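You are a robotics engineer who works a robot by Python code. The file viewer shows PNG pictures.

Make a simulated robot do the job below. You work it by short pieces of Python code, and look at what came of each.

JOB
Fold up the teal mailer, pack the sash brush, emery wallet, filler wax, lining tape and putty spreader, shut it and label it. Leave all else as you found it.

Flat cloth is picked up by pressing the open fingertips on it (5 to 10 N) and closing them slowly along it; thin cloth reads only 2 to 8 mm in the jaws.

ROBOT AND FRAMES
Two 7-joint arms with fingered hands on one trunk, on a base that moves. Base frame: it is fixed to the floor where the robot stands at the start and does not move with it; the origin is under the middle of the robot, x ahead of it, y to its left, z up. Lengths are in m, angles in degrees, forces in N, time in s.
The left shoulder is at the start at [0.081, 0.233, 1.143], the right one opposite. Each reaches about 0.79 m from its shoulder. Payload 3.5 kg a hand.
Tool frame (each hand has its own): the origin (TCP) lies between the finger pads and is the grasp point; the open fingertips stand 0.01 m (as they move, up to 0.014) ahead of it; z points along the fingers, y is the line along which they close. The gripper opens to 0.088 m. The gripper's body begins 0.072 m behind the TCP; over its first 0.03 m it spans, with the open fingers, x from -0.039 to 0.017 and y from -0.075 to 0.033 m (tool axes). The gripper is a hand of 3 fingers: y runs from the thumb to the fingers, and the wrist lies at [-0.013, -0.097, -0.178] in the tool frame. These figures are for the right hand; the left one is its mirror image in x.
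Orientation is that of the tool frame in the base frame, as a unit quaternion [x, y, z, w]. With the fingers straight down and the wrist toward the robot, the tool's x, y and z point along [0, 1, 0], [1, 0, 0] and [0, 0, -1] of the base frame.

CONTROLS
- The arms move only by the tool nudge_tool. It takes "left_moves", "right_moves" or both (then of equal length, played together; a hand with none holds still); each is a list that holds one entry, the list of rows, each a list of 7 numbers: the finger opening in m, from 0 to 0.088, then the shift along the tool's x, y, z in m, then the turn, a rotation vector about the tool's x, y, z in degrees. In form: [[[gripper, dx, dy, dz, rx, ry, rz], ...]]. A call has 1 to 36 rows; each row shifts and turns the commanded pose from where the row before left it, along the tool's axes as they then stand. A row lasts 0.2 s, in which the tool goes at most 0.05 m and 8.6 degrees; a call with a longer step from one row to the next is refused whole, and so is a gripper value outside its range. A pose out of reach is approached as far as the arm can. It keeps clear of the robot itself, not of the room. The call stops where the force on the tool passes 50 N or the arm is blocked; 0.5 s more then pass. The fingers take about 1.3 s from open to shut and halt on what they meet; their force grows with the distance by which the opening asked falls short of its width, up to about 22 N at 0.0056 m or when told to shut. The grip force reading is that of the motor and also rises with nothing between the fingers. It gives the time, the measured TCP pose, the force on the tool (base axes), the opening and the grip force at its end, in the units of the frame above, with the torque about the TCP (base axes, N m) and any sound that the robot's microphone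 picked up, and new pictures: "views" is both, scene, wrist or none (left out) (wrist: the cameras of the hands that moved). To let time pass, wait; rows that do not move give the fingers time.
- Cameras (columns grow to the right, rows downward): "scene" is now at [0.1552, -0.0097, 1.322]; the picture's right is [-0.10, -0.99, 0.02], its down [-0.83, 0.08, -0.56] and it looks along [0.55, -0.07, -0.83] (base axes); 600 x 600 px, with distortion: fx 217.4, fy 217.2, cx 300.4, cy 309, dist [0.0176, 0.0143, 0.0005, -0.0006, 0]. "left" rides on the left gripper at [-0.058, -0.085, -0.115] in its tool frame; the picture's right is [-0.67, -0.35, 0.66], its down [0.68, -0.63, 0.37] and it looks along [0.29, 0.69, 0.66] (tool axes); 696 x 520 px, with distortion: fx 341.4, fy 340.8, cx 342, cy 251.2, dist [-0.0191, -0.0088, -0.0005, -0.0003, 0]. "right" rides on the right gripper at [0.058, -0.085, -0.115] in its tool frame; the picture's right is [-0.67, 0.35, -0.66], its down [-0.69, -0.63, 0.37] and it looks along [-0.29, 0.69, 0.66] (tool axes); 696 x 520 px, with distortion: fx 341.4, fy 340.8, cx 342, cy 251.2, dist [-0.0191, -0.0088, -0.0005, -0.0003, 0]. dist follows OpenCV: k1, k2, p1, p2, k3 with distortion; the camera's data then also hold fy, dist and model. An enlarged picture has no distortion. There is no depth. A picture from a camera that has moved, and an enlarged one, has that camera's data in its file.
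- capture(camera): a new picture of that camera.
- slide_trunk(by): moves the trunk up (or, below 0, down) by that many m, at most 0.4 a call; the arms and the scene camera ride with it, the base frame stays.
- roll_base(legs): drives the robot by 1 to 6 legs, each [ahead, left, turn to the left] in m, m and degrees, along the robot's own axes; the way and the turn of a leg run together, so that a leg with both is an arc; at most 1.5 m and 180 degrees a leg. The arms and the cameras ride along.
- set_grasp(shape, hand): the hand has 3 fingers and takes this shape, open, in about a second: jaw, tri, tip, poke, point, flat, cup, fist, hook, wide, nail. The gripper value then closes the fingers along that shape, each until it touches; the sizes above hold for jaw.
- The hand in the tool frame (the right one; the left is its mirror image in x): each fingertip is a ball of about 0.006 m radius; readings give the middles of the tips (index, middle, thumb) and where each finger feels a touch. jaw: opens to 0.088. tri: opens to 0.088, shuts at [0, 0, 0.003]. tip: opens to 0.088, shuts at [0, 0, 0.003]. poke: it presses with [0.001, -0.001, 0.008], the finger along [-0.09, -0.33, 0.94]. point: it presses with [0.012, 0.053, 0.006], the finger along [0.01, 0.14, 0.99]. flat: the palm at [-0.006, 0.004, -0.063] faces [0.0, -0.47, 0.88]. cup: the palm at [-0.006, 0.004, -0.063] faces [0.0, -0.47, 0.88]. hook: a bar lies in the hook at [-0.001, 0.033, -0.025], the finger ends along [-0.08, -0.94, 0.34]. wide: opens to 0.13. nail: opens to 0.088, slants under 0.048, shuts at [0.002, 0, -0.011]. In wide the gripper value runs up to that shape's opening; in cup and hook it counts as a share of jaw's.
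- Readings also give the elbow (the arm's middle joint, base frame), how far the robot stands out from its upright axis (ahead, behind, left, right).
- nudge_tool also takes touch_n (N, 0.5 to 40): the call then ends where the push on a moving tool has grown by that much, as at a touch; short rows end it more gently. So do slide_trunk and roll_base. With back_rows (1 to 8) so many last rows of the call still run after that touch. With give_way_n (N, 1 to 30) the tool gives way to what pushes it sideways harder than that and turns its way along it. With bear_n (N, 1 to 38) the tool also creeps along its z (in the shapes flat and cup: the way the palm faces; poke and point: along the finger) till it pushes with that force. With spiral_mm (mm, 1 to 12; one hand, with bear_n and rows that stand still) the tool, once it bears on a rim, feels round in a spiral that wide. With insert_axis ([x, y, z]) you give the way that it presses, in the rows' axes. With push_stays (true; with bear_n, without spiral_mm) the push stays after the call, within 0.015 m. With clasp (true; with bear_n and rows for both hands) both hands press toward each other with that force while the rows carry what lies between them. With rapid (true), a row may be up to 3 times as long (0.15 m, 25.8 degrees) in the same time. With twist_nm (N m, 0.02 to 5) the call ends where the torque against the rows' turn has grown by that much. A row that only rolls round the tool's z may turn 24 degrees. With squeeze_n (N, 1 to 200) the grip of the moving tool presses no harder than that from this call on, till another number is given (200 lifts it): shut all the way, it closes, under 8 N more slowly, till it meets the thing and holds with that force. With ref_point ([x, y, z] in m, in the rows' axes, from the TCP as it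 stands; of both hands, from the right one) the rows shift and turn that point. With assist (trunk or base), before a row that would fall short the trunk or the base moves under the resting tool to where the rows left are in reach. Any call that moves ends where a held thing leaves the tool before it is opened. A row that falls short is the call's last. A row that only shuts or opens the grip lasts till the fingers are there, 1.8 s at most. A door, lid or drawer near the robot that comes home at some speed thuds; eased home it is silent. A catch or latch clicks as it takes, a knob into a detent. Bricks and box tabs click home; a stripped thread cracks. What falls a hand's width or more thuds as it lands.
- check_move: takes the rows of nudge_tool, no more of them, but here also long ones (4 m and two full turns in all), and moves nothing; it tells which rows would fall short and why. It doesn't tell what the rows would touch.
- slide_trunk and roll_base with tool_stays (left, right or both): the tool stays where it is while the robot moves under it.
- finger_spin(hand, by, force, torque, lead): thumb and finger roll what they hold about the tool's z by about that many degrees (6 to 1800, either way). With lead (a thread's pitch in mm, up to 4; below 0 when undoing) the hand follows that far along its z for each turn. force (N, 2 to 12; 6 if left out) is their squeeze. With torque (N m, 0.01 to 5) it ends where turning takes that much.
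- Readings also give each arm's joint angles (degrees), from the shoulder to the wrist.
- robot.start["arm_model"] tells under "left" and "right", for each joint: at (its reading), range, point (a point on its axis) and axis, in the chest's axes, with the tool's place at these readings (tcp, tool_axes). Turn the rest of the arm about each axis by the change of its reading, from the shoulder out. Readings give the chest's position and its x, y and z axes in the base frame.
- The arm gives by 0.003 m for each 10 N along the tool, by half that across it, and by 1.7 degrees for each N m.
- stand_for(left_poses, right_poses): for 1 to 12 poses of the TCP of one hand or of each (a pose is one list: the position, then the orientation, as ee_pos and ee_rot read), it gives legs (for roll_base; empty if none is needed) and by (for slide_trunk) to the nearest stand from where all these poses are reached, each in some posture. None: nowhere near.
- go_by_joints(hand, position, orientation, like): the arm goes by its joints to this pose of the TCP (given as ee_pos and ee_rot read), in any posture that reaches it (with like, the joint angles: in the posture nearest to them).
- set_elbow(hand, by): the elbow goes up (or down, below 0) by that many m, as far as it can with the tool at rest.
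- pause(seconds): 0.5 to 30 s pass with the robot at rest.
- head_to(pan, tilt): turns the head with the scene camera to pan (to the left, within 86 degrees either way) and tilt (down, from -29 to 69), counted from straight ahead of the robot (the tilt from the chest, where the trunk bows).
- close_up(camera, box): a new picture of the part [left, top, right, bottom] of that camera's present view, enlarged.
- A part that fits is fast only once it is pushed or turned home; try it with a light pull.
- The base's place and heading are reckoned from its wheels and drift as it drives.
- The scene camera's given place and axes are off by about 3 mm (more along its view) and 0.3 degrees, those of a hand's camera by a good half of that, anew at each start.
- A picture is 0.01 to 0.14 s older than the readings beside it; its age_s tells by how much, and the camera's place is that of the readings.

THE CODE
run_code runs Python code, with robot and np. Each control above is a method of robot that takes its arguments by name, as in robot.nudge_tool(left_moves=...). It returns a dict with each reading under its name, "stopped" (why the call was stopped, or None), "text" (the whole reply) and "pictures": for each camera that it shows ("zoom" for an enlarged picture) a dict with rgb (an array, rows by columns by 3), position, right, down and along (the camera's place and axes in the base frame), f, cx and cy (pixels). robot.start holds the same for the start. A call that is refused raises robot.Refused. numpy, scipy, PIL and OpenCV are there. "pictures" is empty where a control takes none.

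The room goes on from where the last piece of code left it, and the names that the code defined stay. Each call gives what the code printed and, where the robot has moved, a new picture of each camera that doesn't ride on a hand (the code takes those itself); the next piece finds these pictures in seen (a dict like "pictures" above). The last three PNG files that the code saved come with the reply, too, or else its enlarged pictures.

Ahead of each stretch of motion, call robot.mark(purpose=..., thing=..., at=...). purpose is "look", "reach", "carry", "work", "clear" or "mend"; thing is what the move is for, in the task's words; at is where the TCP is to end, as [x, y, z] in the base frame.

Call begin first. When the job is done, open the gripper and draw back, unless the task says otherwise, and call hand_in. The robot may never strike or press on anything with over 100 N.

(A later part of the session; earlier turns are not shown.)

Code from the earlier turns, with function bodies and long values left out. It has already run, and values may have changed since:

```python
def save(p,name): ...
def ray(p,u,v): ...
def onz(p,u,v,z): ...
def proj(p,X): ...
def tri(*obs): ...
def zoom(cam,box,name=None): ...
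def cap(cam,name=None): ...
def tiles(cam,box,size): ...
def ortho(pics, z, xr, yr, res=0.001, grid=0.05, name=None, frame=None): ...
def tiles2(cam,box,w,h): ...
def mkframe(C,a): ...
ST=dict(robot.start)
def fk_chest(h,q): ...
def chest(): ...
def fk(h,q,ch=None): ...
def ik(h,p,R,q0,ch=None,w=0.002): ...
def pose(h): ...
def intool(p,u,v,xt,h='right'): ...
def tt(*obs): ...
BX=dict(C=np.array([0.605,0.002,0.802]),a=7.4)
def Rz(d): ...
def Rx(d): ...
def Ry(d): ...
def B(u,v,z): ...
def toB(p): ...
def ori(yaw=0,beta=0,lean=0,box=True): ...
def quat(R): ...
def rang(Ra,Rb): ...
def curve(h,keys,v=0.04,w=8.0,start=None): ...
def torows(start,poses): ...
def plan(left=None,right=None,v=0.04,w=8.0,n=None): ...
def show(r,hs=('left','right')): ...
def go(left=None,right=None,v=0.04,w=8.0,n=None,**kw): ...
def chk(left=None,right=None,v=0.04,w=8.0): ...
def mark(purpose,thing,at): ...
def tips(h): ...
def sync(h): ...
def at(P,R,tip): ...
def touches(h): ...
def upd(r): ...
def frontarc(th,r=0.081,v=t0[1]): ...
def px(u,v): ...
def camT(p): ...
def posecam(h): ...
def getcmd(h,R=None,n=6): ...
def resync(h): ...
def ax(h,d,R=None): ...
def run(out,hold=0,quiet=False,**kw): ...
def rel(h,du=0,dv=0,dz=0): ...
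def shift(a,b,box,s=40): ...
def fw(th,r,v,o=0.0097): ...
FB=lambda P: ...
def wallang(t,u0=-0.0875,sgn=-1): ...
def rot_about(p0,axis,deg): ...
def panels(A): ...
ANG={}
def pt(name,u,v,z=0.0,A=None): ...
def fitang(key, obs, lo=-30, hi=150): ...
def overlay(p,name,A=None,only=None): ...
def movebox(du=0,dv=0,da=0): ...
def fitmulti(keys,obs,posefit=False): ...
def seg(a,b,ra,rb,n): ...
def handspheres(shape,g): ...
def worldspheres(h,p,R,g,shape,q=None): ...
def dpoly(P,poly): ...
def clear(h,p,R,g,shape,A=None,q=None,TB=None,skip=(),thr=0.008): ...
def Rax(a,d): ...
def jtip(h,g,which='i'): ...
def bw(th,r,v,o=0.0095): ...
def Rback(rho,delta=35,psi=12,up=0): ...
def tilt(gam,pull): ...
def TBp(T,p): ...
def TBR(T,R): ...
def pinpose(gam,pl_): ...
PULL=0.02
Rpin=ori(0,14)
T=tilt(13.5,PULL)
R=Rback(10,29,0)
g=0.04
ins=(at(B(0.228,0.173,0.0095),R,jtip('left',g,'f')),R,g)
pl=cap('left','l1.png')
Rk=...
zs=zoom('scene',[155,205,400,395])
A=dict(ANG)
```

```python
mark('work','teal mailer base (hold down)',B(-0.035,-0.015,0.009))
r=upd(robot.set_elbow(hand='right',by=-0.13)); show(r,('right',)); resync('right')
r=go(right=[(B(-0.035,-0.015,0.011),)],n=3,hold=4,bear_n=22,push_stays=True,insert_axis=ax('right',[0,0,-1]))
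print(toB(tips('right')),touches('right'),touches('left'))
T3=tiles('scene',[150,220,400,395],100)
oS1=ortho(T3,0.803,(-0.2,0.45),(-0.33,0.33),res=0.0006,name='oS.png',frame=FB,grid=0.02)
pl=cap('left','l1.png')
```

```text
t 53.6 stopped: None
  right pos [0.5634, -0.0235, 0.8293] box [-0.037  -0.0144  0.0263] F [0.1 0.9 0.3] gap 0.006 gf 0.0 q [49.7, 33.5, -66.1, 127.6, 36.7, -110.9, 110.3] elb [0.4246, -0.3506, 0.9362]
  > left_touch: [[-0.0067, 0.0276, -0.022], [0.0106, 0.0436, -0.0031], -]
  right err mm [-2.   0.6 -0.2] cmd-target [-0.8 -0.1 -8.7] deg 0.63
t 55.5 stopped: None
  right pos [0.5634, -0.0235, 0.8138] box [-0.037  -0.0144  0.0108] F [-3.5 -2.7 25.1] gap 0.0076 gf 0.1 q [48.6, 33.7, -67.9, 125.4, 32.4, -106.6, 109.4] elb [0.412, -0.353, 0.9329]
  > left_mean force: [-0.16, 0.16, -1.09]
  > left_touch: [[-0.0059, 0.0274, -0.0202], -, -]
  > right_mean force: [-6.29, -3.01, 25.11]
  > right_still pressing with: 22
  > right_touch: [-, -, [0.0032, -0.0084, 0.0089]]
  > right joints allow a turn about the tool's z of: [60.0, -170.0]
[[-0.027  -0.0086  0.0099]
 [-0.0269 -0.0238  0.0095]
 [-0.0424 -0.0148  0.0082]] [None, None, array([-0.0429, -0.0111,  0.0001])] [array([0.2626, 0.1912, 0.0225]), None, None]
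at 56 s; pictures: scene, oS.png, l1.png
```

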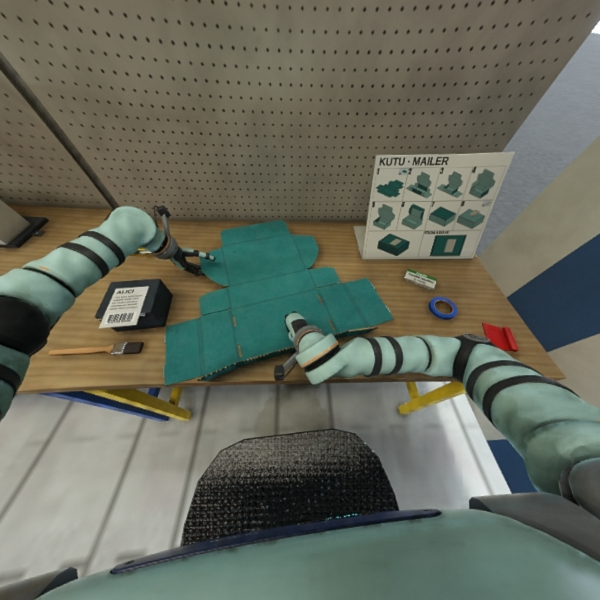

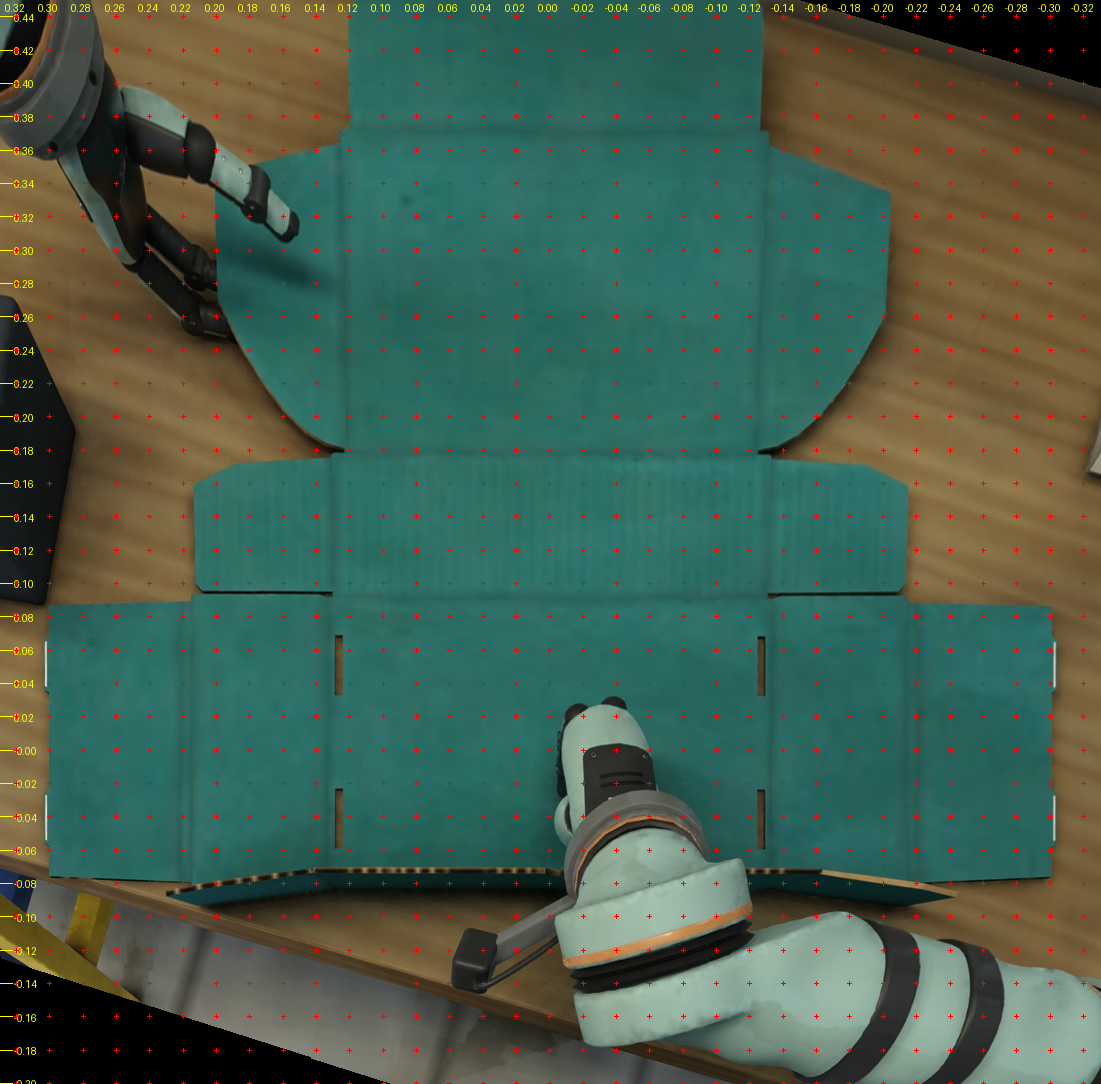

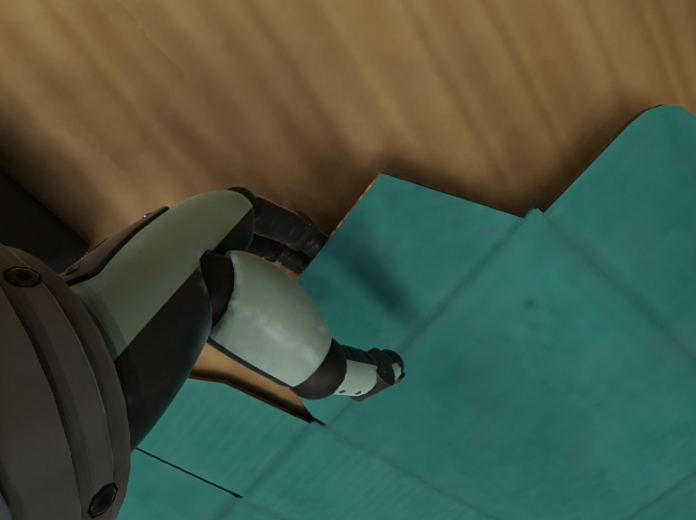

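```python
movebox(0.0045,-0.001,-0.1)
def backkey(th,rho,dl,ps,g,rr,v_=0.168):
    R=Rback(rho,dl,ps); return (at(B(*bw(th,rr,v_)),R,jtip('left',g,'f')),R,g)
BACK=((13,15,30,0,.04,.166,.17),(22,22,31,0,.04,.166,.169),(35,33,33,-3,.042,.167),(50,46,34,-7,.045,.168),(70,62,34,-13,.05,.17),(90,76,33,-18,.055,.17),(110,87,32,-22,.055,.17),(124,94,31,-24,.055,.17),(135,99,30,-25,.055,.17))
ks=[backkey(*b) for b in BACK]
mark('work','teal mailer back wall',ks[-1][0])
r=go(left=ks[:5],v=0.022,hold=2)
print(toB(tips('left')),touches('left'))
ANG['K']=73
zs=zoom('scene',[155,170,400,395]); overlay(zs,'s1.png'); pr=cap('right'); overlay(pr,'r1.png')
```

```text
box {'C': array([ 0.6012, -0.0018,  0.803 ]), 'a': np.float64(11.839482800335844)}
  left err mm [-1.  -0.2 -1.3] cmd-target [ 0.5 -0.2  0.1] deg 0.21
t 58.2 stopped: None
  left pos [0.6901, 0.1877, 0.9736] box [0.1259 0.1673 0.1706] F [ 2.   0.4 -1.1] gap 0.0497 gf 0.1 q [56.3, 75.4, -44.7, 108.5, 98.5, -51.3, 100.5] elb [0.3734, 0.498, 1.0984]
  > left_mean force: [1.0, 0.96, -1.09]
  > left_touch: [[-0.0053, 0.0261, 0.0031], [0.0078, 0.026, 0.0047], -]
  > right_mean force: [3.69, -1.59, 22.95]
  > right_still pressing with: 22
  > right_touch: [-, -, [0.0029, -0.0106, 0.0099]]
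  > left joints allow a turn about the tool's z of: [130.0, -90.0]
[[0.1556 0.1637 0.1604]
 [0.1506 0.1721 0.1507]
 [0.095  0.1634 0.1805]] [array([0.1511, 0.1631, 0.1627]), array([0.1462, 0.1695, 0.1522]), None]
at 58 s; pictures: scene, s1.png, r1.png
```

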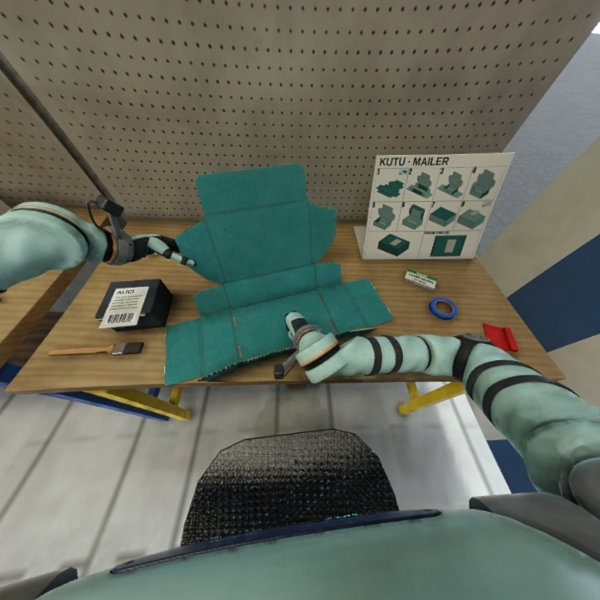

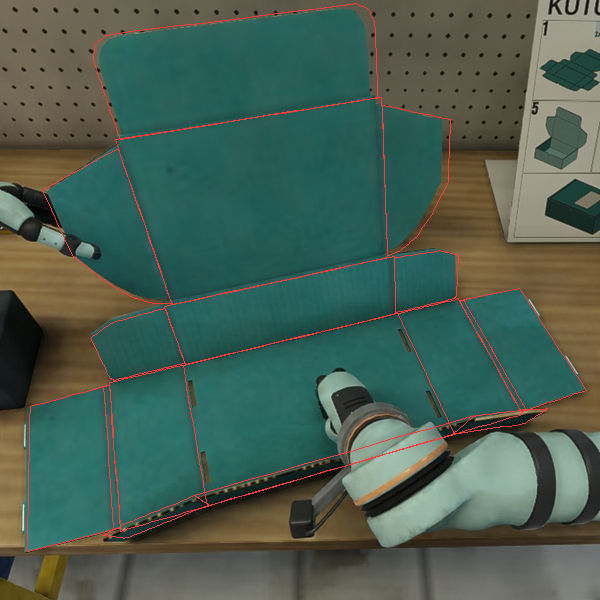

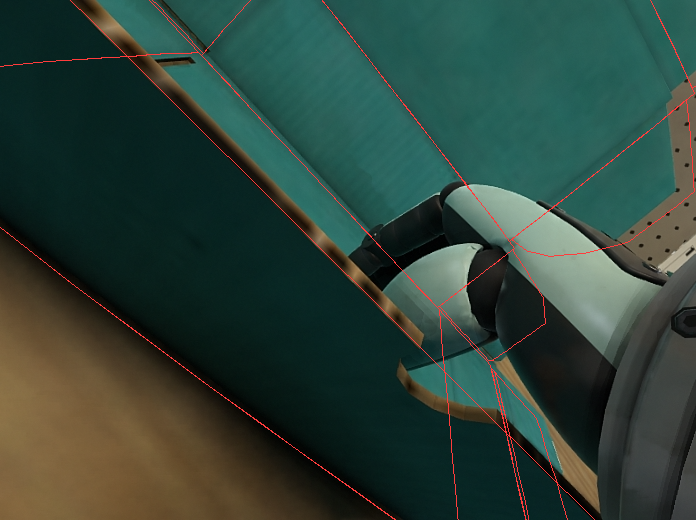

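```python
za=zoom('scene',[175,160,345,310],'za.png'); pl=cap('left','l1.png')
overlay(pl,'l2.png')
```

```text
at 58 s; pictures: za.png, l1.png, l2.png
```

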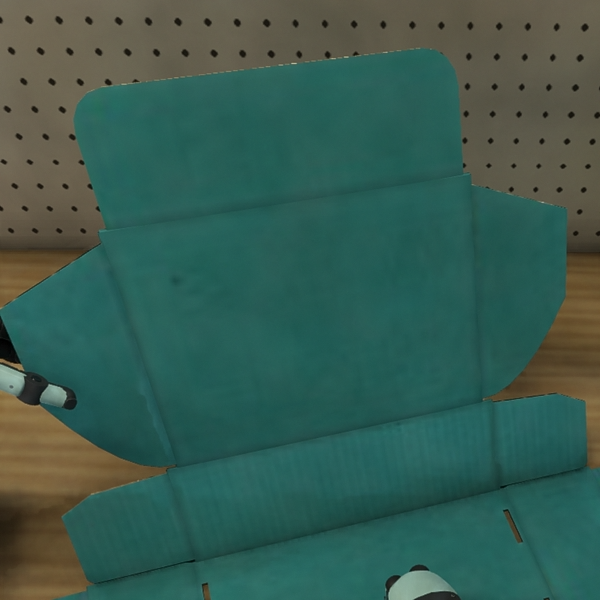

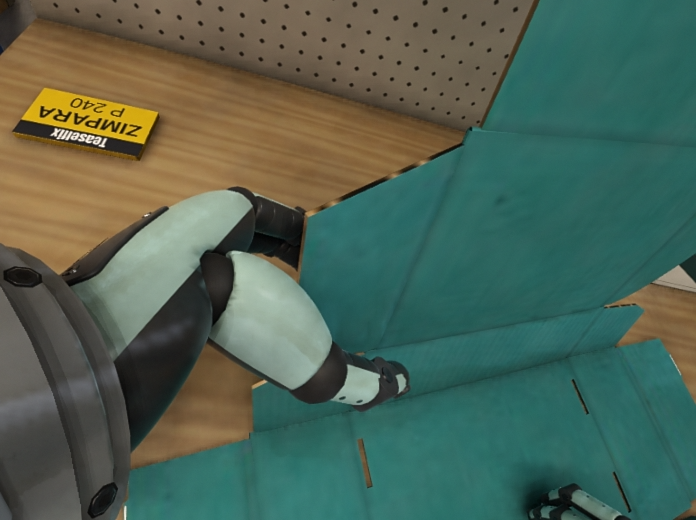

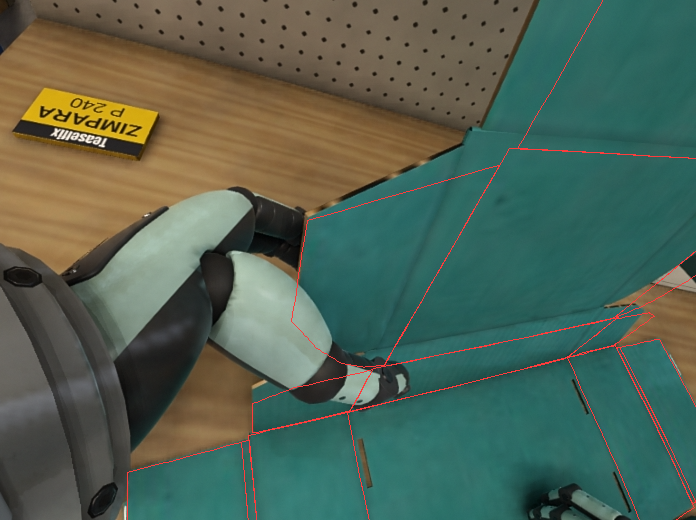

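```python
ANG.update(K=62,lid=3,WL=15)
obs=[(za,100,231,'lid',0.338,0.124),(za,471,174,'lid',0.338,-0.124),(pl,473,128,'lid',0.338,0.124),(za,172,466,'lid',0.169,0.122),(za,484,401,'lid',0.169,-0.122),(pl,605,306,'lid',0.169,-0.122),
(pl,307,216,'WL',0.307,0.194),(za,567,209,'WR',0.307,-0.194),(za,565,298,'WR',0.243,-0.194),(za,62,517,'KL',0.15,0.212),(pl,252,388,'KL',0.15,0.212),(za,585,400,'KR',0.15,-0.212),(pl,643,308,'KR',0.15,-0.212),(za,100,88,'tuck',0.414,0.102),(za,425,49,'tuck',0.414,-0.102)]
fitmulti(['K','lid','WL','WR','KL','KR','tuck'],obs)
```

```text
{'K': np.float64(63.6), 'lid': np.float64(7.3), 'WL': np.float64(11.5), 'WR': np.float64(2.7), 'KL': np.float64(-0.1), 'KR': np.float64(-1.9), 'tuck': np.float64(-21.3)} res mm [-3.1 -0.   2.1 -2.3  1.  -0.8  5.1 -0.4 -0.5 -1.4 -2.9  1.9  0.5 -0.4  2.3 -3.6  2.8 -3.5  1.  -1.4 -0.7  0.9 -0.7 -1.7  1.4 -1.  -4.5  1.2 -2.9
 -0.6]
at 58 s; pictures: none, as the robot has not moved
```

```python
r=go(left=ks[5:],v=0.022,hold=2)
print(toB(tips('left')),touches('left'),touches('right'))
ANG.update(K=129,lid=7,WL=10,tuck=-10)
zs=zoom('scene',[155,170,400,415]); overlay(zs,'s1.png'); pr=cap('right','r1.png'); pl=cap('left','l1.png')
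```

```text
left err mm [ 0.1 -0.6  1.1] cmd-target [ 0.7 -0.3  0.1] deg 0.23
t 61.3 stopped: None
  left pos [0.5096, 0.1685, 0.9296] box [-0.0547  0.1855  0.1266] F [ 1.  -0.1  0.5] gap 0.0546 gf 0.0 q [3.7, 71.2, -12.5, 128.7, 124.2, -32.3, 16.3] elb [0.2276, 0.5226, 1.0177]
  > left_mean force: [0.75, -0.02, 0.87]
  > left_touch: [-, [0.013, 0.032, 0.0092], -]
  > right_mean force: [3.72, -1.58, 22.81]
  > right_still pressing with: 22
  > right_touch: [-, -, [0.0027, -0.0101, 0.0098]]
  > left joints allow a turn about the tool's z of: [70.0, -20.0]
[[-0.0299  0.1649  0.1344]
 [-0.0247  0.1701  0.1225]
 [-0.0853  0.1996  0.1209]] [None, array([-0.0259,  0.1675,  0.1153]), None] [None, None, array([-0.0461, -0.0106,  0.0004])]
at 61 s; pictures: scene, s1.png, r1.png, l1.png
```

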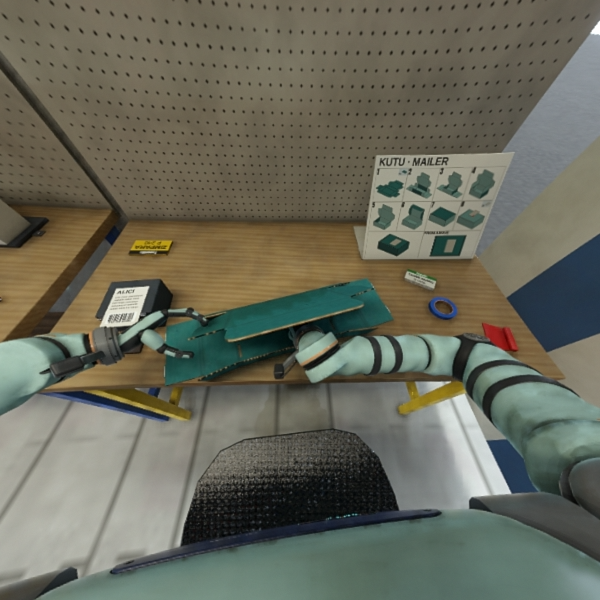

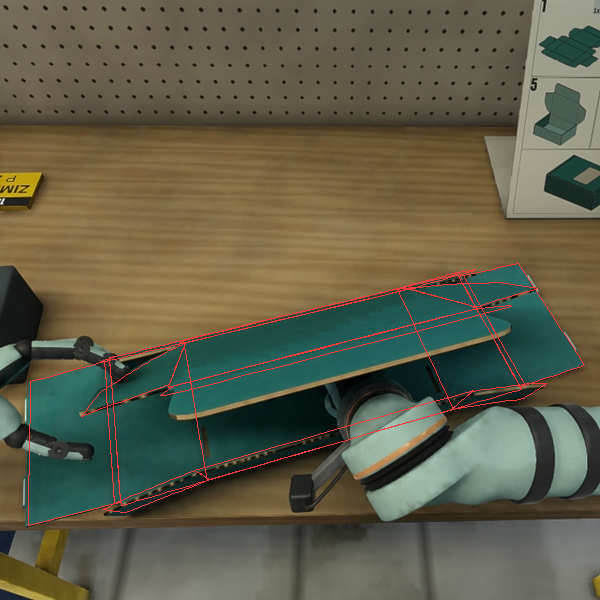

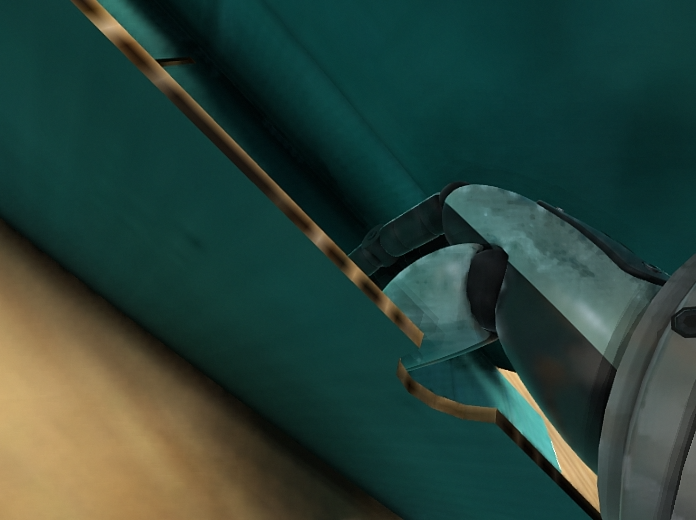

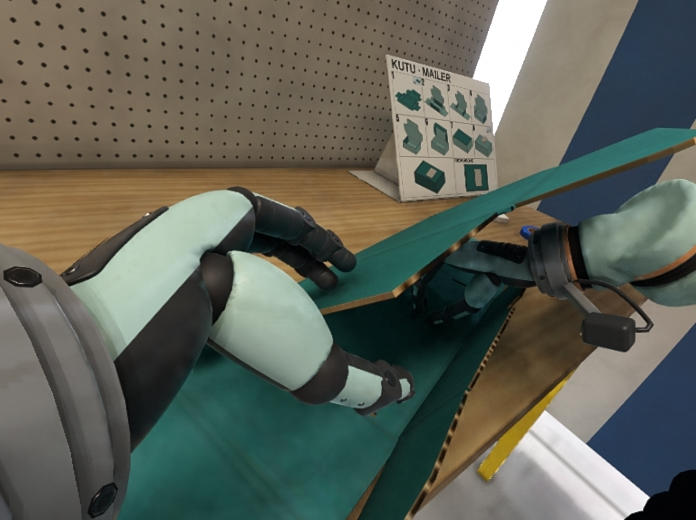

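```python
for s in (1.5,1.5):
    r=upd(robot.pause(seconds=s)); print(r['time'],np.array(r['left_mean force'])@Rz(BX['a']),r['right_mean force'])
zb=zoom('left',[280,120,696,430],'zb.png')
```

```text
62.8 [0.5509 0.191  1.01  ] [3.65, -1.9, 23.2]
64.3 [ 0.8565 -0.0569  0.64  ] [3.87, -1.7, 22.88]
at 64 s; pictures: scene, zb.png
```

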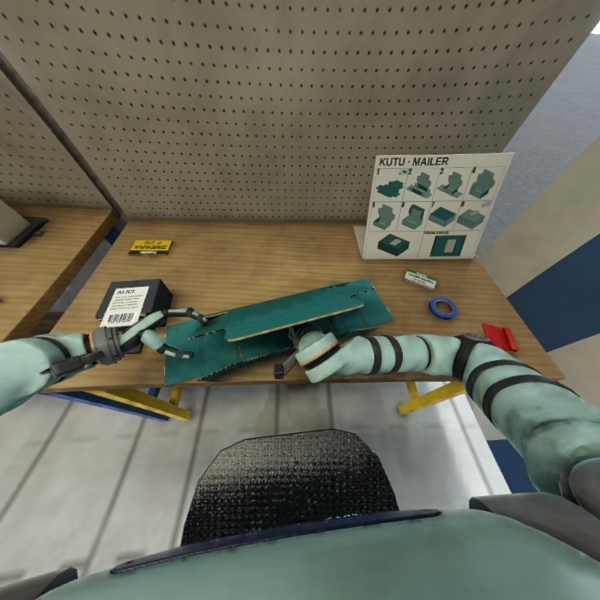

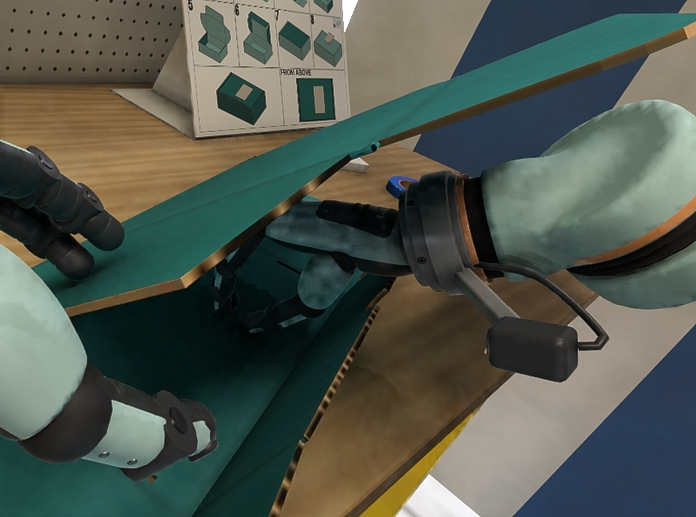

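```python
kb=[backkey(*b) for b in((112,90,33,-20,.055,.17),(90,80,36,-16,.055,.168),(70,71,40,-12,.055,.162,.172),(50,64,44,-8,.057,.15,.18))]
mark('work','teal mailer back wall',kb[-1][0])
r=go(left=kb,v=0.028,hold=2)
print(toB(tips('left')),touches('left'))
ANG.update(K=56,lid=3,WL=4,tuck=5)
za=zoom('scene',[175,160,375,330],'za.png'); pl=cap('left','l1.png')
```

```text
left err mm [-0.  -1.4  1. ] cmd-target [-0.9 -0.2  0.5] deg 0.19
t 67.0 stopped: None
  left pos [0.722, 0.2004, 0.9271] box [0.1597 0.1731 0.1241] F [ 0.   1.  -0.6] gap 0.0567 gf 0.0 q [58.7, 69.6, -49.6, 103.0, 85.3, -56.6, 106.6] elb [0.3958, 0.4762, 1.0801]
  > left_mean force: [0.36, -0.07, -0.1]
  > right_mean force: [1.57, -0.99, 21.81]
  > right_still pressing with: 22
  > right_touch: [-, -, [0.0025, -0.0109, 0.0086]]
  > left joints allow a turn about the tool's z of: [30.0, -90.0]
[[0.1931 0.1731 0.115 ]
 [0.1892 0.1836 0.1048]
 [0.1271 0.165  0.1328]] []
at 67 s; pictures: scene, za.png, l1.png
```

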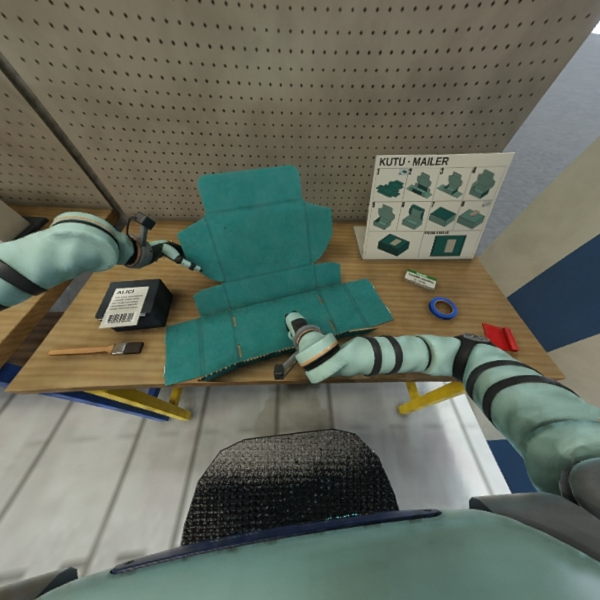

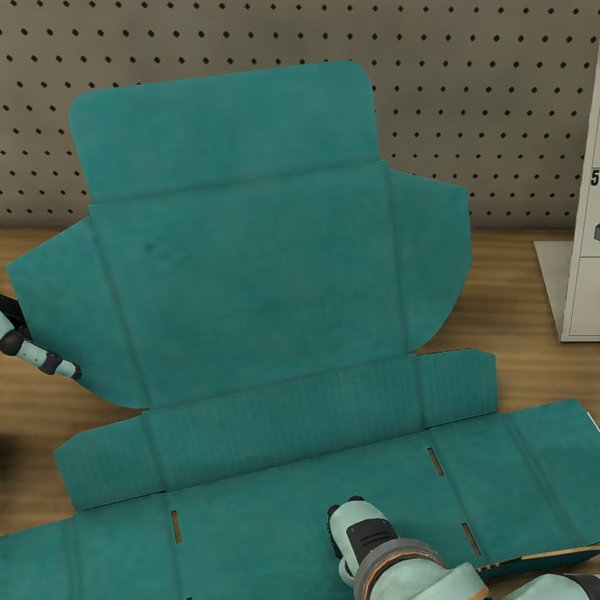

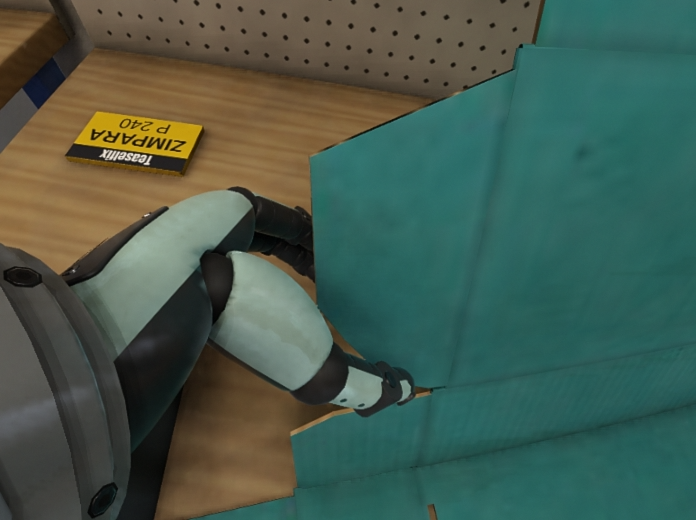

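```python
obs=[(za,88,206,'lid',0.338,0.124),(za,386,159,'lid',0.338,-0.124),(pl,519,47,'lid',0.338,0.124),(za,149,408,'lid',0.169,0.122),(za,410,353,'lid',0.169,-0.122),(pl,443,387,'lid',0.169,0.122),
(pl,311,158,'WL',0.307,0.194),(za,7,267,'WL',0.307,0.194),(za,469,190,'WR',0.307,-0.194),(za,472,259,'WR',0.243,-0.194),(za,53,454,'KL',0.15,0.212),(pl,292,436,'KL',0.15,0.212),(za,495,355,'KR',0.15,-0.212),(za,93,89,'tuck',0.414,0.102),(za,352,60,'tuck',0.414,-0.102),
(za,174,511,'base',0.064,0.127),(za,430,448,'base',0.064,-0.127),(za,580,400,'IR',0.081,-0.299),(pl,432,504,'base',0.064,0.127)]
fitmulti(['K','lid','WL','WR','KL','KR','tuck'],obs,posefit=True)
```

```text
{'K': np.float64(57.6), 'lid': np.float64(2.4), 'WL': np.float64(13.1), 'WR': np.float64(-2.6), 'KL': np.float64(3.0), 'KR': np.float64(-2.8), 'tuck': np.float64(-6.8)} res mm [ 0.2 -0.4  4.1  0.4 -0.3 -4.5  3.6  0.2 -0.3  1.2  1.1 -1.8  1.9 -1.6 -0.2 -2.6 -1.  -3.3  0.6  2.2  1.9 -2.2 -1.8  1.2  0.3 -0.7 -5.9  2.3 -2.3
 -0.7  1.2  0.1  2.   1.7 -1.   1.2 -1.6  3.4] {'C': array([ 0.5991, -0.0021,  0.803 ]), 'a': np.float64(11.326781949300226)}
at 67 s; pictures: none, as the robot has not moved
```

```python
BX['C']=np.array([0.6002,-0.002,0.803]); BX['a']=11.6
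ANG.update(tuck=0,WL=10)
def earkey(h,ear,phi,wall,R,g,r=0.046,rho=0.068,which='i',off=0.0095):
    s=1 if ear[1]=='L' else -1; f=1 if ear[0]=='K' else -1
    A=dict(ANG); A[ear[0]]=wall; A[ear]=phi
    tip=jtip(h,g,which) if isinstance(which,str) else which
    return (at(B(*pt(ear,f*(0.0875+r),s*(0.13+rho),-off,A)),R,tip),R,g),A
def armclear(h,p,R,g,q=None):
    o='right' if h=='left' else 'left'
    W1=worldspheres(h,p,R,g,ST[h+'_shape'],q); W2=worldspheres(o,*pose(o),ST[o+'_finger_gap'],ST[o+'_shape'],np.array(ST[o+'_joint angles']))
    best=(9,)
    for k,(P,r) in W1.items():
        for k2,(P2,r2) in W2.items():
            d=(np.linalg.norm(P[:,None]-P2[None],axis=2)-r[:,None]-r2[None]).min()
            if d<best[0]: best=(round(float(d),3),k,k2)
    return best
EAR=((-6,57,(0,-17,-32)),(15,61,(0,-15,-30)),(40,63,(0,-12,-27)),(65,63,(-5,-10,-24)),(90,61,(-10,-8,-22)),(115,59,(-18,-5,-22)),(140,57,(-26,-3,-22)))
q=np.array(ST['left_joint angles']); ke=[]
for phi,wl,o in EAR:
    k,A=earkey('left','KL',phi,wl,ori(*o),0.055); ke.append(k)
    q,e,er=ik('left',k[0],k[1],q); print(phi,toB(k[0]),np.round(q),round(e,3),clear('left',*k,'jaw',A,q,thr=0.006),armclear('left',*k,q))
R=ori(8,-22,-40); appr=(at(B(*bw(52,0.095,0.205)),R,jtip('left',0.057,'i')),R,0.057)
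out=plan(left=[appr,ke[0]],v=0.02)
for p,R,g in out['left']: print(toB(p),clear('left',p,R,g,'jaw',thr=0.004))
chk(left=[appr]+ke)
```

```text
-6 [0.0952 0.2073 0.0371] [ 48.  71. -52. 105.  89. -50.  72.] 0.0 [(-4.5, 'imid', 'KL'), (-0.0, 'itip', 'KL'), (2.8, 'mmid', 'KL'), (4.0, 'mtip', 'KL')] (0.221, 'ttip', 'imid')
15 [0.0708 0.208  0.0513] [ 47.  75. -51. 114.  82. -52.  83.] 0.0 [(-0.4, 'imid', 'KL'), (0.0, 'itip', 'KL')] (0.214, 'ttip', 'imid')
40 [0.0438 0.1969 0.0635] [ 47.  76. -50. 123.  73. -60.  97.] 0.0 [(0.0, 'itip', 'KL'), (1.7, 'imid', 'KL')] (0.197, 'cam', 'cam')
65 [0.0254 0.178  0.0726] [ 50.  74. -51. 127.  72. -66. 100.] 0.0 [(0.0, 'itip', 'KL'), (2.6, 'imid', 'KL')] (0.173, 'cam', 'cam')
90 [0.0194 0.1523 0.0778] [ 53.  70. -53. 128.  72. -71. 101.] 0.0 [(0.0, 'itip', 'KL'), (2.7, 'imid', 'KL')] (0.152, 'itip', 'iprox')
115 [0.0256 0.1264 0.0763] [ 55.  65. -54. 125.  71. -68.  93.] 0.0 [(-0.0, 'itip', 'KL'), (3.0, 'imid', 'KL')] (0.129, 'itip', 'iprox')
140 [0.0427 0.1041 0.0683] [ 57.  61. -55. 117.  73. -63.  80.] 0.0 [(0.0, 'itip', 'KL'), (0.3, 'mtip', 'KL'), (2.9, 'imid', 'KL'), (3.8, 'mmid', 'KL')] (0.117, 'itip', 'imid')
[0.1485 0.1919 0.1122] []
[0.1379 0.2043 0.0995] []
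[0.1273 0.2119 0.0858] []
[0.1165 0.2147 0.0711] []
[0.1059 0.2132 0.0548] []
[0.0952 0.2073 0.0371] []
9 rows: every row is in reach
left fingertips at the last pose, as now bent (base frame): [[0.652, 0.093, 0.869], [0.656, 0.107, 0.863], [0.587, 0.117, 0.87]]
at 67 s; pictures: scene
```

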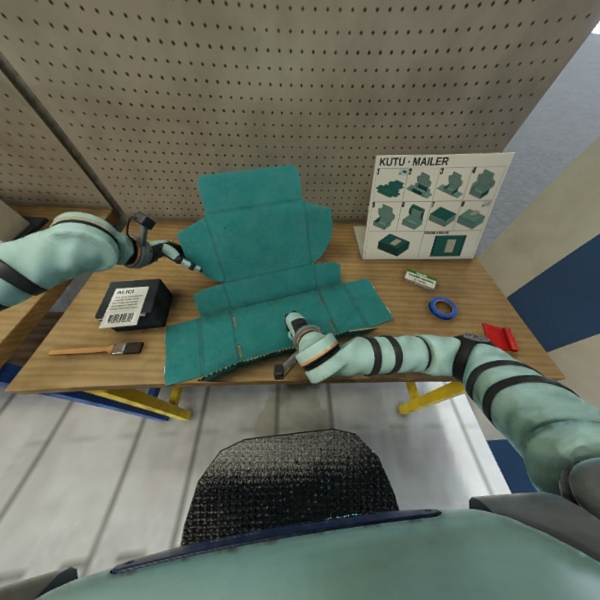

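```python
mark('work','teal mailer back left ear',ke[-1][0])
r=go(left=[appr]+ke[:4],v=0.02)
print(toB(tips('left')),touches('left'))
A=dict(ANG); A.update(K=63,KL=65)
za=zoom('scene',[160,230,280,350]); overlay(za,'za.png',A); pl=cap('left'); overlay(pl,'l1.png',A)
```

```text
left err mm [ 0.2  0.2 -2.3] cmd-target [ 0.   0.5 -0.2] deg 0.31
t 69.7 stopped: None
  left pos [0.5895, 0.1778, 0.8733] box [0.0257 0.1783 0.0703] F [ 0.   1.2 -0.4] gap 0.055 gf 0.0 q [49.6, 74.3, -51.1, 128.2, 71.5, -66.0, 101.3] elb [0.3598, 0.4981, 1.0764]
  > left_touch: [[-0.0092, 0.0317, 0.0038], -, -]
  > right_still pressing with: 22
  > right_touch: [-, -, [0.0031, -0.0112, 0.0085]]
  > left joints allow a turn about the tool's z of: [30.0, -60.0]
[[ 0.0569  0.1682  0.0643]
 [ 0.0592  0.18    0.0587]
 [-0.008   0.182   0.0727]] [array([0.0551, 0.1636, 0.0656]), None, None]
at 70 s; pictures: scene, za.png, l1.png
```

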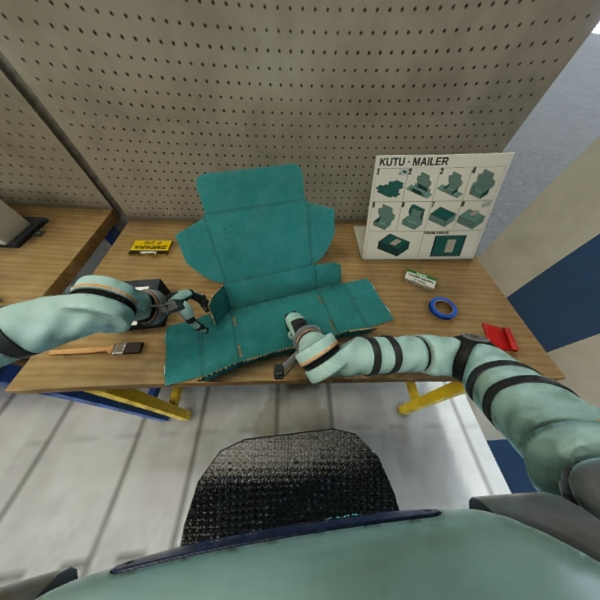

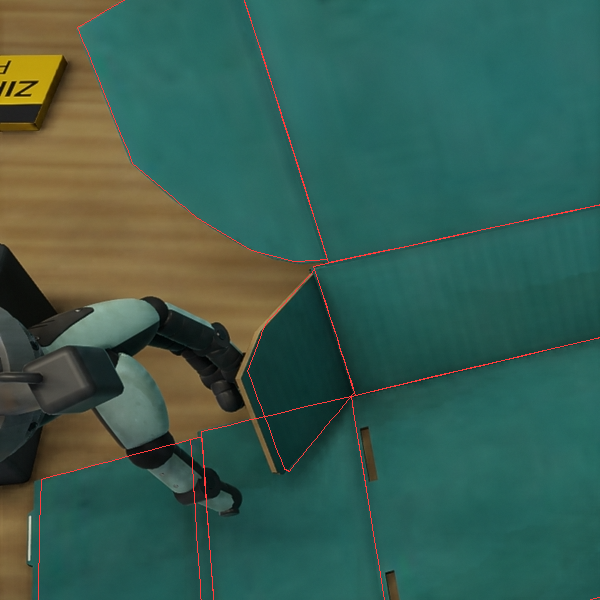

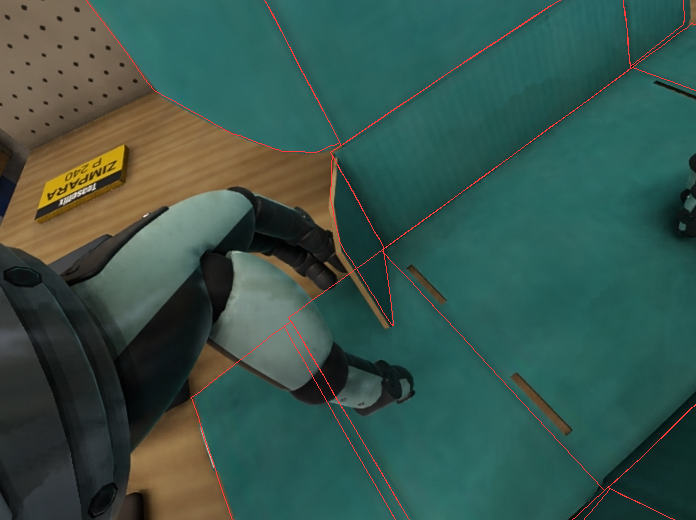

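```python
ke2=[earkey('left','KL',phi,wl,ori(*o),0.055)[0] for phi,wl,o in((90,61,(-10,-8,-22)),(115,59,(-18,-5,-22)),(132,57,(-24,-3,-22)),(145,56,(-28,-2,-22)))]
r=go(left=ke2,v=0.02,hold=1)
print(touches('left'))
A=dict(ANG); A.update(K=55,KL=143)
za=zoom('scene',[160,230,280,350]); overlay(za,'za.png',A)
# front ear path, jaw shut
FE=((-14,76,(-22,14,-18)),(12,82,(-24,14,-18)),(38,85,(-27,12,-18)),(65,84,(-30,8,-19)),(90,80,(-33,2,-21)),(115,77,(-36,-4,-23)),(132,75,(-38,-8,-24)),(145,74,(-40,-10,-25)))
q=np.array(ST['left_joint angles']); kf=[]; ANG['KL']=70
for phi,wl,o in FE:
    R=ori(*o); best=None
    for wh in 'imt':
        k,A=earkey('left','FL',phi,wl,R,0.003,r=0.052,rho=0.066,which=wh)
        c=[x for x in clear('left',*k,'jaw',A,thr=0.02) if x[2]=='FL' and x[1].endswith('tip')]
        if best is None or c[0][0]>best[0]: best=(c[0][0],k,A,wh)
    _,k,A,wh=best; kf.append(k)
    q,e,er=ik('left',k[0],k[1],q); print(phi,wh,toB(k[0]),np.round(q),round(e,3),clear('left',*k,'jaw',A,q,thr=0.004),armclear('left',*k,q))
```

```text
left err mm [0.1 0.7 0.7] cmd-target [-0.1  1.  -0.2] deg 0.13
t 71.6 stopped: None
  left pos [0.6268, 0.1069, 0.8694] box [0.048  0.1013 0.0664] F [-0.9  0.2  0.5] gap 0.0549 gf 0.0 q [56.3, 60.6, -54.8, 116.8, 72.1, -60.8, 76.8] elb [0.4105, 0.4524, 1.0421]
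  > left_touch: [-, [0.0076, 0.0493, -0.0043], -]
  > right_still pressing with: 22
  > right_touch: [-, -, [0.0031, -0.0099, 0.01]]
  > left joints allow a turn about the tool's z of: [130.0, -70.0]
[None, array([0.0953, 0.0852, 0.0659]), None]
-14 m [-0.1372  0.1882  0.0486] [-25.  -1.   0. 144.  59. -76.   9.] 0.045 [(-7.4, 'mmid', 'FL'), (-5.6, 'imid', 'FL'), (-0.0, 'mtip', 'FL')] (0.12, 'imid', 'cam')
12 m [-0.1031  0.1934  0.0564] [-12.  14.   0. 144.  60. -83.  31.] 0.032 [(-7.5, 'mmid', 'FL'), (-5.1, 'imid', 'FL'), (-0.0, 'mtip', 'FL'), (3.2, 'itip', 'FL')] (0.135, 'imid', 'cam')
38 i [-0.0648  0.1966  0.0543] [ -4.  19.   0. 144.  62. -93.  41.] 0.006 [(-6.4, 'imid', 'FL'), (-2.8, 'mmid', 'FL'), (0.0, 'itip', 'FL'), (1.7, 'mtip', 'FL')] (0.149, 'cam', 'cam')
65 i [-0.0426  0.1756  0.0576] [   6.   21.   -3.  140.   68. -101.   49.] 0.0 [(-4.4, 'imid', 'FL'), (0.0, 'itip', 'FL'), (3.8, 'mmid', 'FL')] (0.139, 'cam', 'cam')
90 i [-0.0358  0.149   0.0634] [  15.   24.   -7.  134.   77. -108.   58.] 0.0 [(-1.7, 'imid', 'FL'), (0.0, 'itip', 'FL')] (0.131, 'imid', 'palm')
115 i [-0.0403  0.1206  0.0664] [  23.   25.  -12.  129.   84. -113.   64.] 0.0 [(0.0, 'itip', 'FL'), (2.1, 'imid', 'FL')] (0.101, 'imid', 'palm')
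132 i [-0.05    0.1029  0.0664] [  27.   26.  -16.  127.   89. -116.   68.] 0.0 [(0.0, 'itip', 'FL')] (0.081, 'imid', 'palm')
145 i [-0.06    0.0915  0.0645] [  29.   25.  -18.  126.   91. -117.   69.] 0.0 [(0.0, 'itip', 'FL'), (2.2, 'ttip', 'FL')] (0.067, 'imid', 'palm')
at 72 s; pictures: scene, za.png
```

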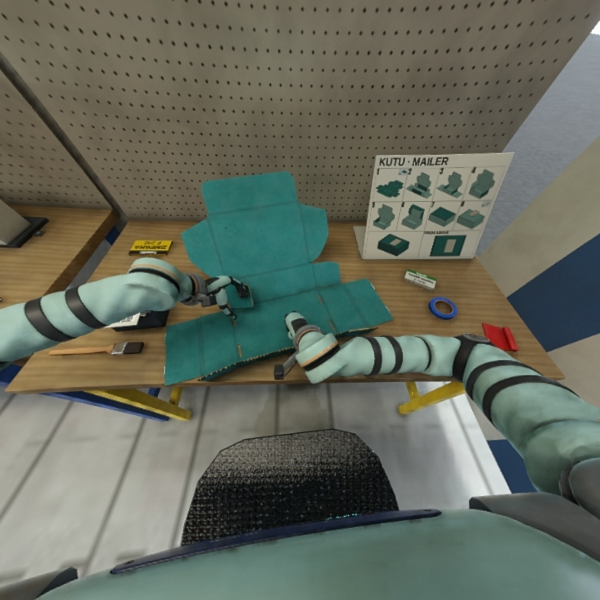

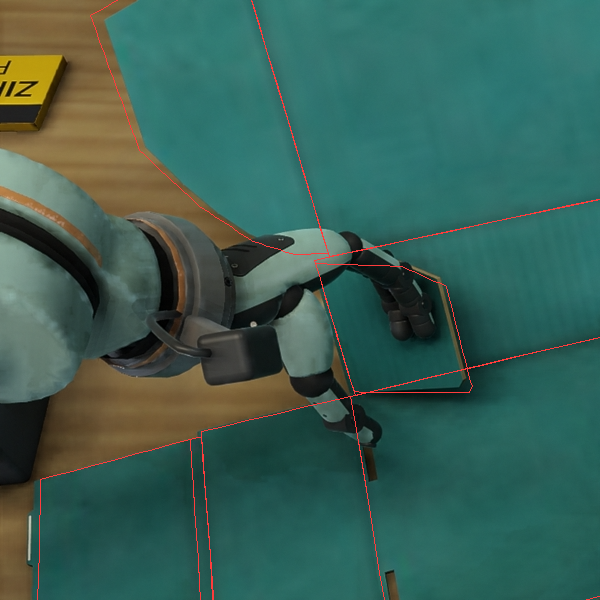

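```python
def beakkey(h,ear,phi,wl,R,g=0.003,r=0.052,rho=0.066):
    best=None
    for wh in 'imt':
        k,A=earkey(h,ear,phi,wl,R,g,r=r,rho=rho,which=wh)
        c=[x for x in clear(h,*k,'jaw',A,thr=0.02) if x[2]==ear and x[1].endswith('tip')]
        if best is None or c[0][0]>best[0]: best=(c[0][0],k,A,wh)
    return best[1:]
FE=((-16,76,(-72,20,8)),(12,81,(-72,20,7)),(38,83,(-72,20,5)),(65,82,(-72,20,2)),(90,79,(-72,20,-3)),(115,76,(-72,18,-8)),(132,74,(-72,16,-12)),(147,73,(-72,15,-15)))
q=np.array(ST['left_joint angles']); kf=[]
for phi,wl,o in FE:
    k,A,wh=beakkey('left','FL',phi,wl,ori(*o)); kf.append(k)
    q,e,er=ik('left',k[0],k[1],q); print(phi,wh,toB(k[0]),np.round(q),round(e,3),clear('left',*k,'jaw',A,q,thr=0.004),armclear('left',*k,q))
kr=[earkey('left','KL',phi,wl,ori(*o),g)[0] for phi,wl,o,g in((115,56,(-30,0,-20),0.05),(88,57,(-34,3,-18),0.045),(58,57,(-40,7,-14),0.035))]
via=[(B(-0.04,0.228,0.075),ori(-55,14,-4),0.012),(B(-0.115,0.228,0.068),ori(-68,19,6),0.003),(B(-0.142,0.212,0.058),ori(-72,20,8),0.003)]
out=plan(left=kr+via+kf[:1],v=0.035)
for p,R,g in out['left']: print(toB(p),clear('left',p,R,g,'jaw',thr=0.004))
chk(left=kr+via+kf)
```

```text
-16 m [-0.1384  0.198   0.0431] [-16.  32.   0. 144.  86. -74. -24.] 0.012 [(-4.3, 'mmid', 'FL'), (0.0, 'mtip', 'FL')] (0.112, 'imid', 'cam')
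12 m [-0.1031  0.2037  0.0514] [-10.  35.   1. 144.  86. -76. -15.] 0.0 [(-4.2, 'mmid', 'FL'), (0.0, 'mtip', 'FL')] (0.126, 'iprox', 'cam')
38 m [-0.0727  0.1951  0.0554] [ -2.  36.  -0. 138.  88. -78. -11.] 0.0 [(-5.0, 'mmid', 'FL'), (0.0, 'mtip', 'FL'), (3.2, 'imid', 'FL')] (0.132, 'imid', 'cam')
65 m [-0.0513  0.1737  0.0594] [  6.  36.  -4. 134.  88. -79.  -5.] 0.0 [(-5.2, 'mmid', 'FL'), (-3.3, 'imid', 'FL'), (0.0, 'mtip', 'FL'), (2.9, 'itip', 'FL')] (0.13, 'imid', 'cam')
90 i [-0.0307  0.1498  0.0633] [ 13.  35.  -7. 128.  90. -81.   0.] 0.0 [(-4.3, 'imid', 'FL'), (-0.1, 'mmid', 'FL'), (0.0, 'itip', 'FL'), (3.1, 'mtip', 'FL')] (0.126, 'imid', 'palm')
115 i [-0.0363  0.121   0.0654] [ 18.  34. -12. 127.  89. -83.   9.] 0.0 [(-1.5, 'imid', 'FL'), (0.0, 'itip', 'FL')] (0.097, 'imid', 'palm')
132 i [-0.0467  0.1032  0.0647] [ 21.  33. -15. 126.  89. -85.  15.] 0.0 [(0.0, 'itip', 'FL'), (1.2, 'imid', 'FL')] (0.079, 'imid', 'palm')
147 i [-0.0588  0.0901  0.0619] [ 22.  32. -18. 126.  89. -86.  19.] 0.0 [(0.0, 'itip', 'FL'), (3.7, 'imid', 'FL')] (0.065, 'imid', 'palm')
[0.0347 0.1304 0.0755] []
[0.0352 0.1634 0.0748] [(-6.5, 'mtip', 'KL'), (-6.4, 'mmid', 'KL'), (1.3, 'imid', 'KL')]
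[0.0527 0.1922 0.0659] []
[0.0395 0.2039 0.0678] []
[0.0027 0.217  0.0722] []
[-0.0367  0.2273  0.075 ] []
[-0.0703  0.2313  0.0737] []
[-0.1038  0.2297  0.0698] []
[-0.1353  0.2196  0.0628] []
[-0.1384  0.198   0.0431] []
14 rows: left hand would fall short: row 7, 8 (row 7: joint 4 at its end (1 is at the shoulder); short by 0.028 m and 6.0 degrees; another posture of the arm reaches the last pose; with assist the robot looks for a place from which the rows are in reach)
left fingertips at the last pose, as now bent (base frame): [[0.539, 0.043, 0.872], [0.55, 0.051, 0.868], [0.507, 0.101, 0.853]]
at 72 s; pictures: scene
```

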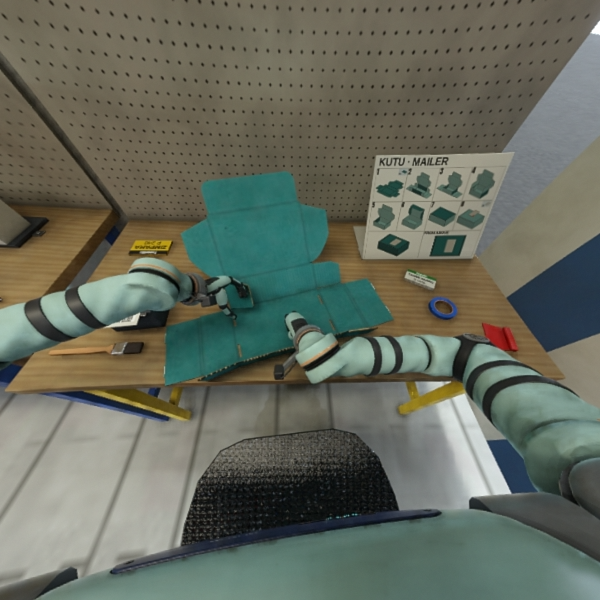

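```python
FE=((-16,76,(-90,25,3)),(12,81,(-88,25,3)),(38,83,(-85,25,3)),(65,82,(-80,24,2)),(90,79,(-76,22,-3)),(115,76,(-73,19,-8)),(132,74,(-72,16,-12)),(147,73,(-72,15,-15)))
q=np.array(ST['left_joint angles']); kf=[]
for phi,wl,o in FE:
    k,A,wh=beakkey('left','FL',phi,wl,ori(*o)); kf.append(k)
    q,e,er=ik('left',k[0],k[1],q); print(phi,wh,toB(k[0]),np.round(q),round(e,3),clear('left',*k,'jaw',A,q,thr=0.002),armclear('left',*k,q))
kr=[earkey('left','KL',phi,wl,ori(*o),g)[0] for phi,wl,o,g in((115,56,(-34,2,-19),0.05),(88,57,(-42,6,-16),0.045),(60,57,(-50,10,-13),0.035))]
via=[(B(-0.02,0.222,0.075),ori(-72,19,-4),0.012),(B(-0.11,0.228,0.068),ori(-88,24,2),0.003),(B(-0.142,0.212,0.056),ori(-90,25,3),0.003)]
chk(left=kr+via+kf)
```

```text
-16 m [-0.1356  0.2013  0.0429] [ -9.  49.  -4. 136. 110. -68. -37.] 0.0 [(-4.0, 'mmid', 'FL'), (0.0, 'mtip', 'FL')] (0.12, 'imid', 'cam')
12 m [-0.1006  0.2067  0.0512] [ -4.  51.  -3. 132. 113. -68. -36.] 0.0 [(-3.9, 'mmid', 'FL'), (0.0, 'mtip', 'FL')] (0.133, 'imid', 'cam')
38 m [-0.0708  0.1975  0.0548] [  2.  50.  -5. 129. 110. -67. -32.] 0.0 [(-4.0, 'mmid', 'FL'), (0.0, 'mtip', 'FL')] (0.137, 'imid', 'cam')
65 m [-0.0502  0.1753  0.0587] [  7.  47.  -8. 129. 100. -66. -21.] 0.0 [(-4.2, 'mmid', 'FL'), (0.0, 'mtip', 'FL'), (0.3, 'imid', 'FL')] (0.132, 'imid', 'cam')
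90 i [-0.03    0.1496  0.0629] [ 15.  45. -13. 126.  95. -68.  -7.] 0.0 [(-3.9, 'imid', 'FL'), (-0.8, 'mmid', 'FL'), (0.0, 'itip', 'FL')] (0.127, 'imid', 'palm')
115 i [-0.0361  0.121   0.0653] [ 20.  43. -18. 126.  89. -71.   7.] 0.0 [(-1.4, 'imid', 'FL'), (0.0, 'itip', 'FL')] (0.098, 'imid', 'palm')
132 i [-0.0467  0.1032  0.0647] [ 24.  42. -22. 126.  88. -74.  16.] 0.0 [(0.0, 'itip', 'FL'), (1.2, 'imid', 'FL')] (0.079, 'imid', 'palm')
147 i [-0.0588  0.0901  0.0619] [ 25.  41. -24. 126.  88. -75.  19.] 0.0 [(0.0, 'itip', 'FL')] (0.065, 'imid', 'palm')
15 rows: every row is in reach
left fingertips at the last pose, as now bent (base frame): [[0.539, 0.043, 0.872], [0.55, 0.051, 0.868], [0.507, 0.101, 0.854]]
at 72 s; pictures: scene
```

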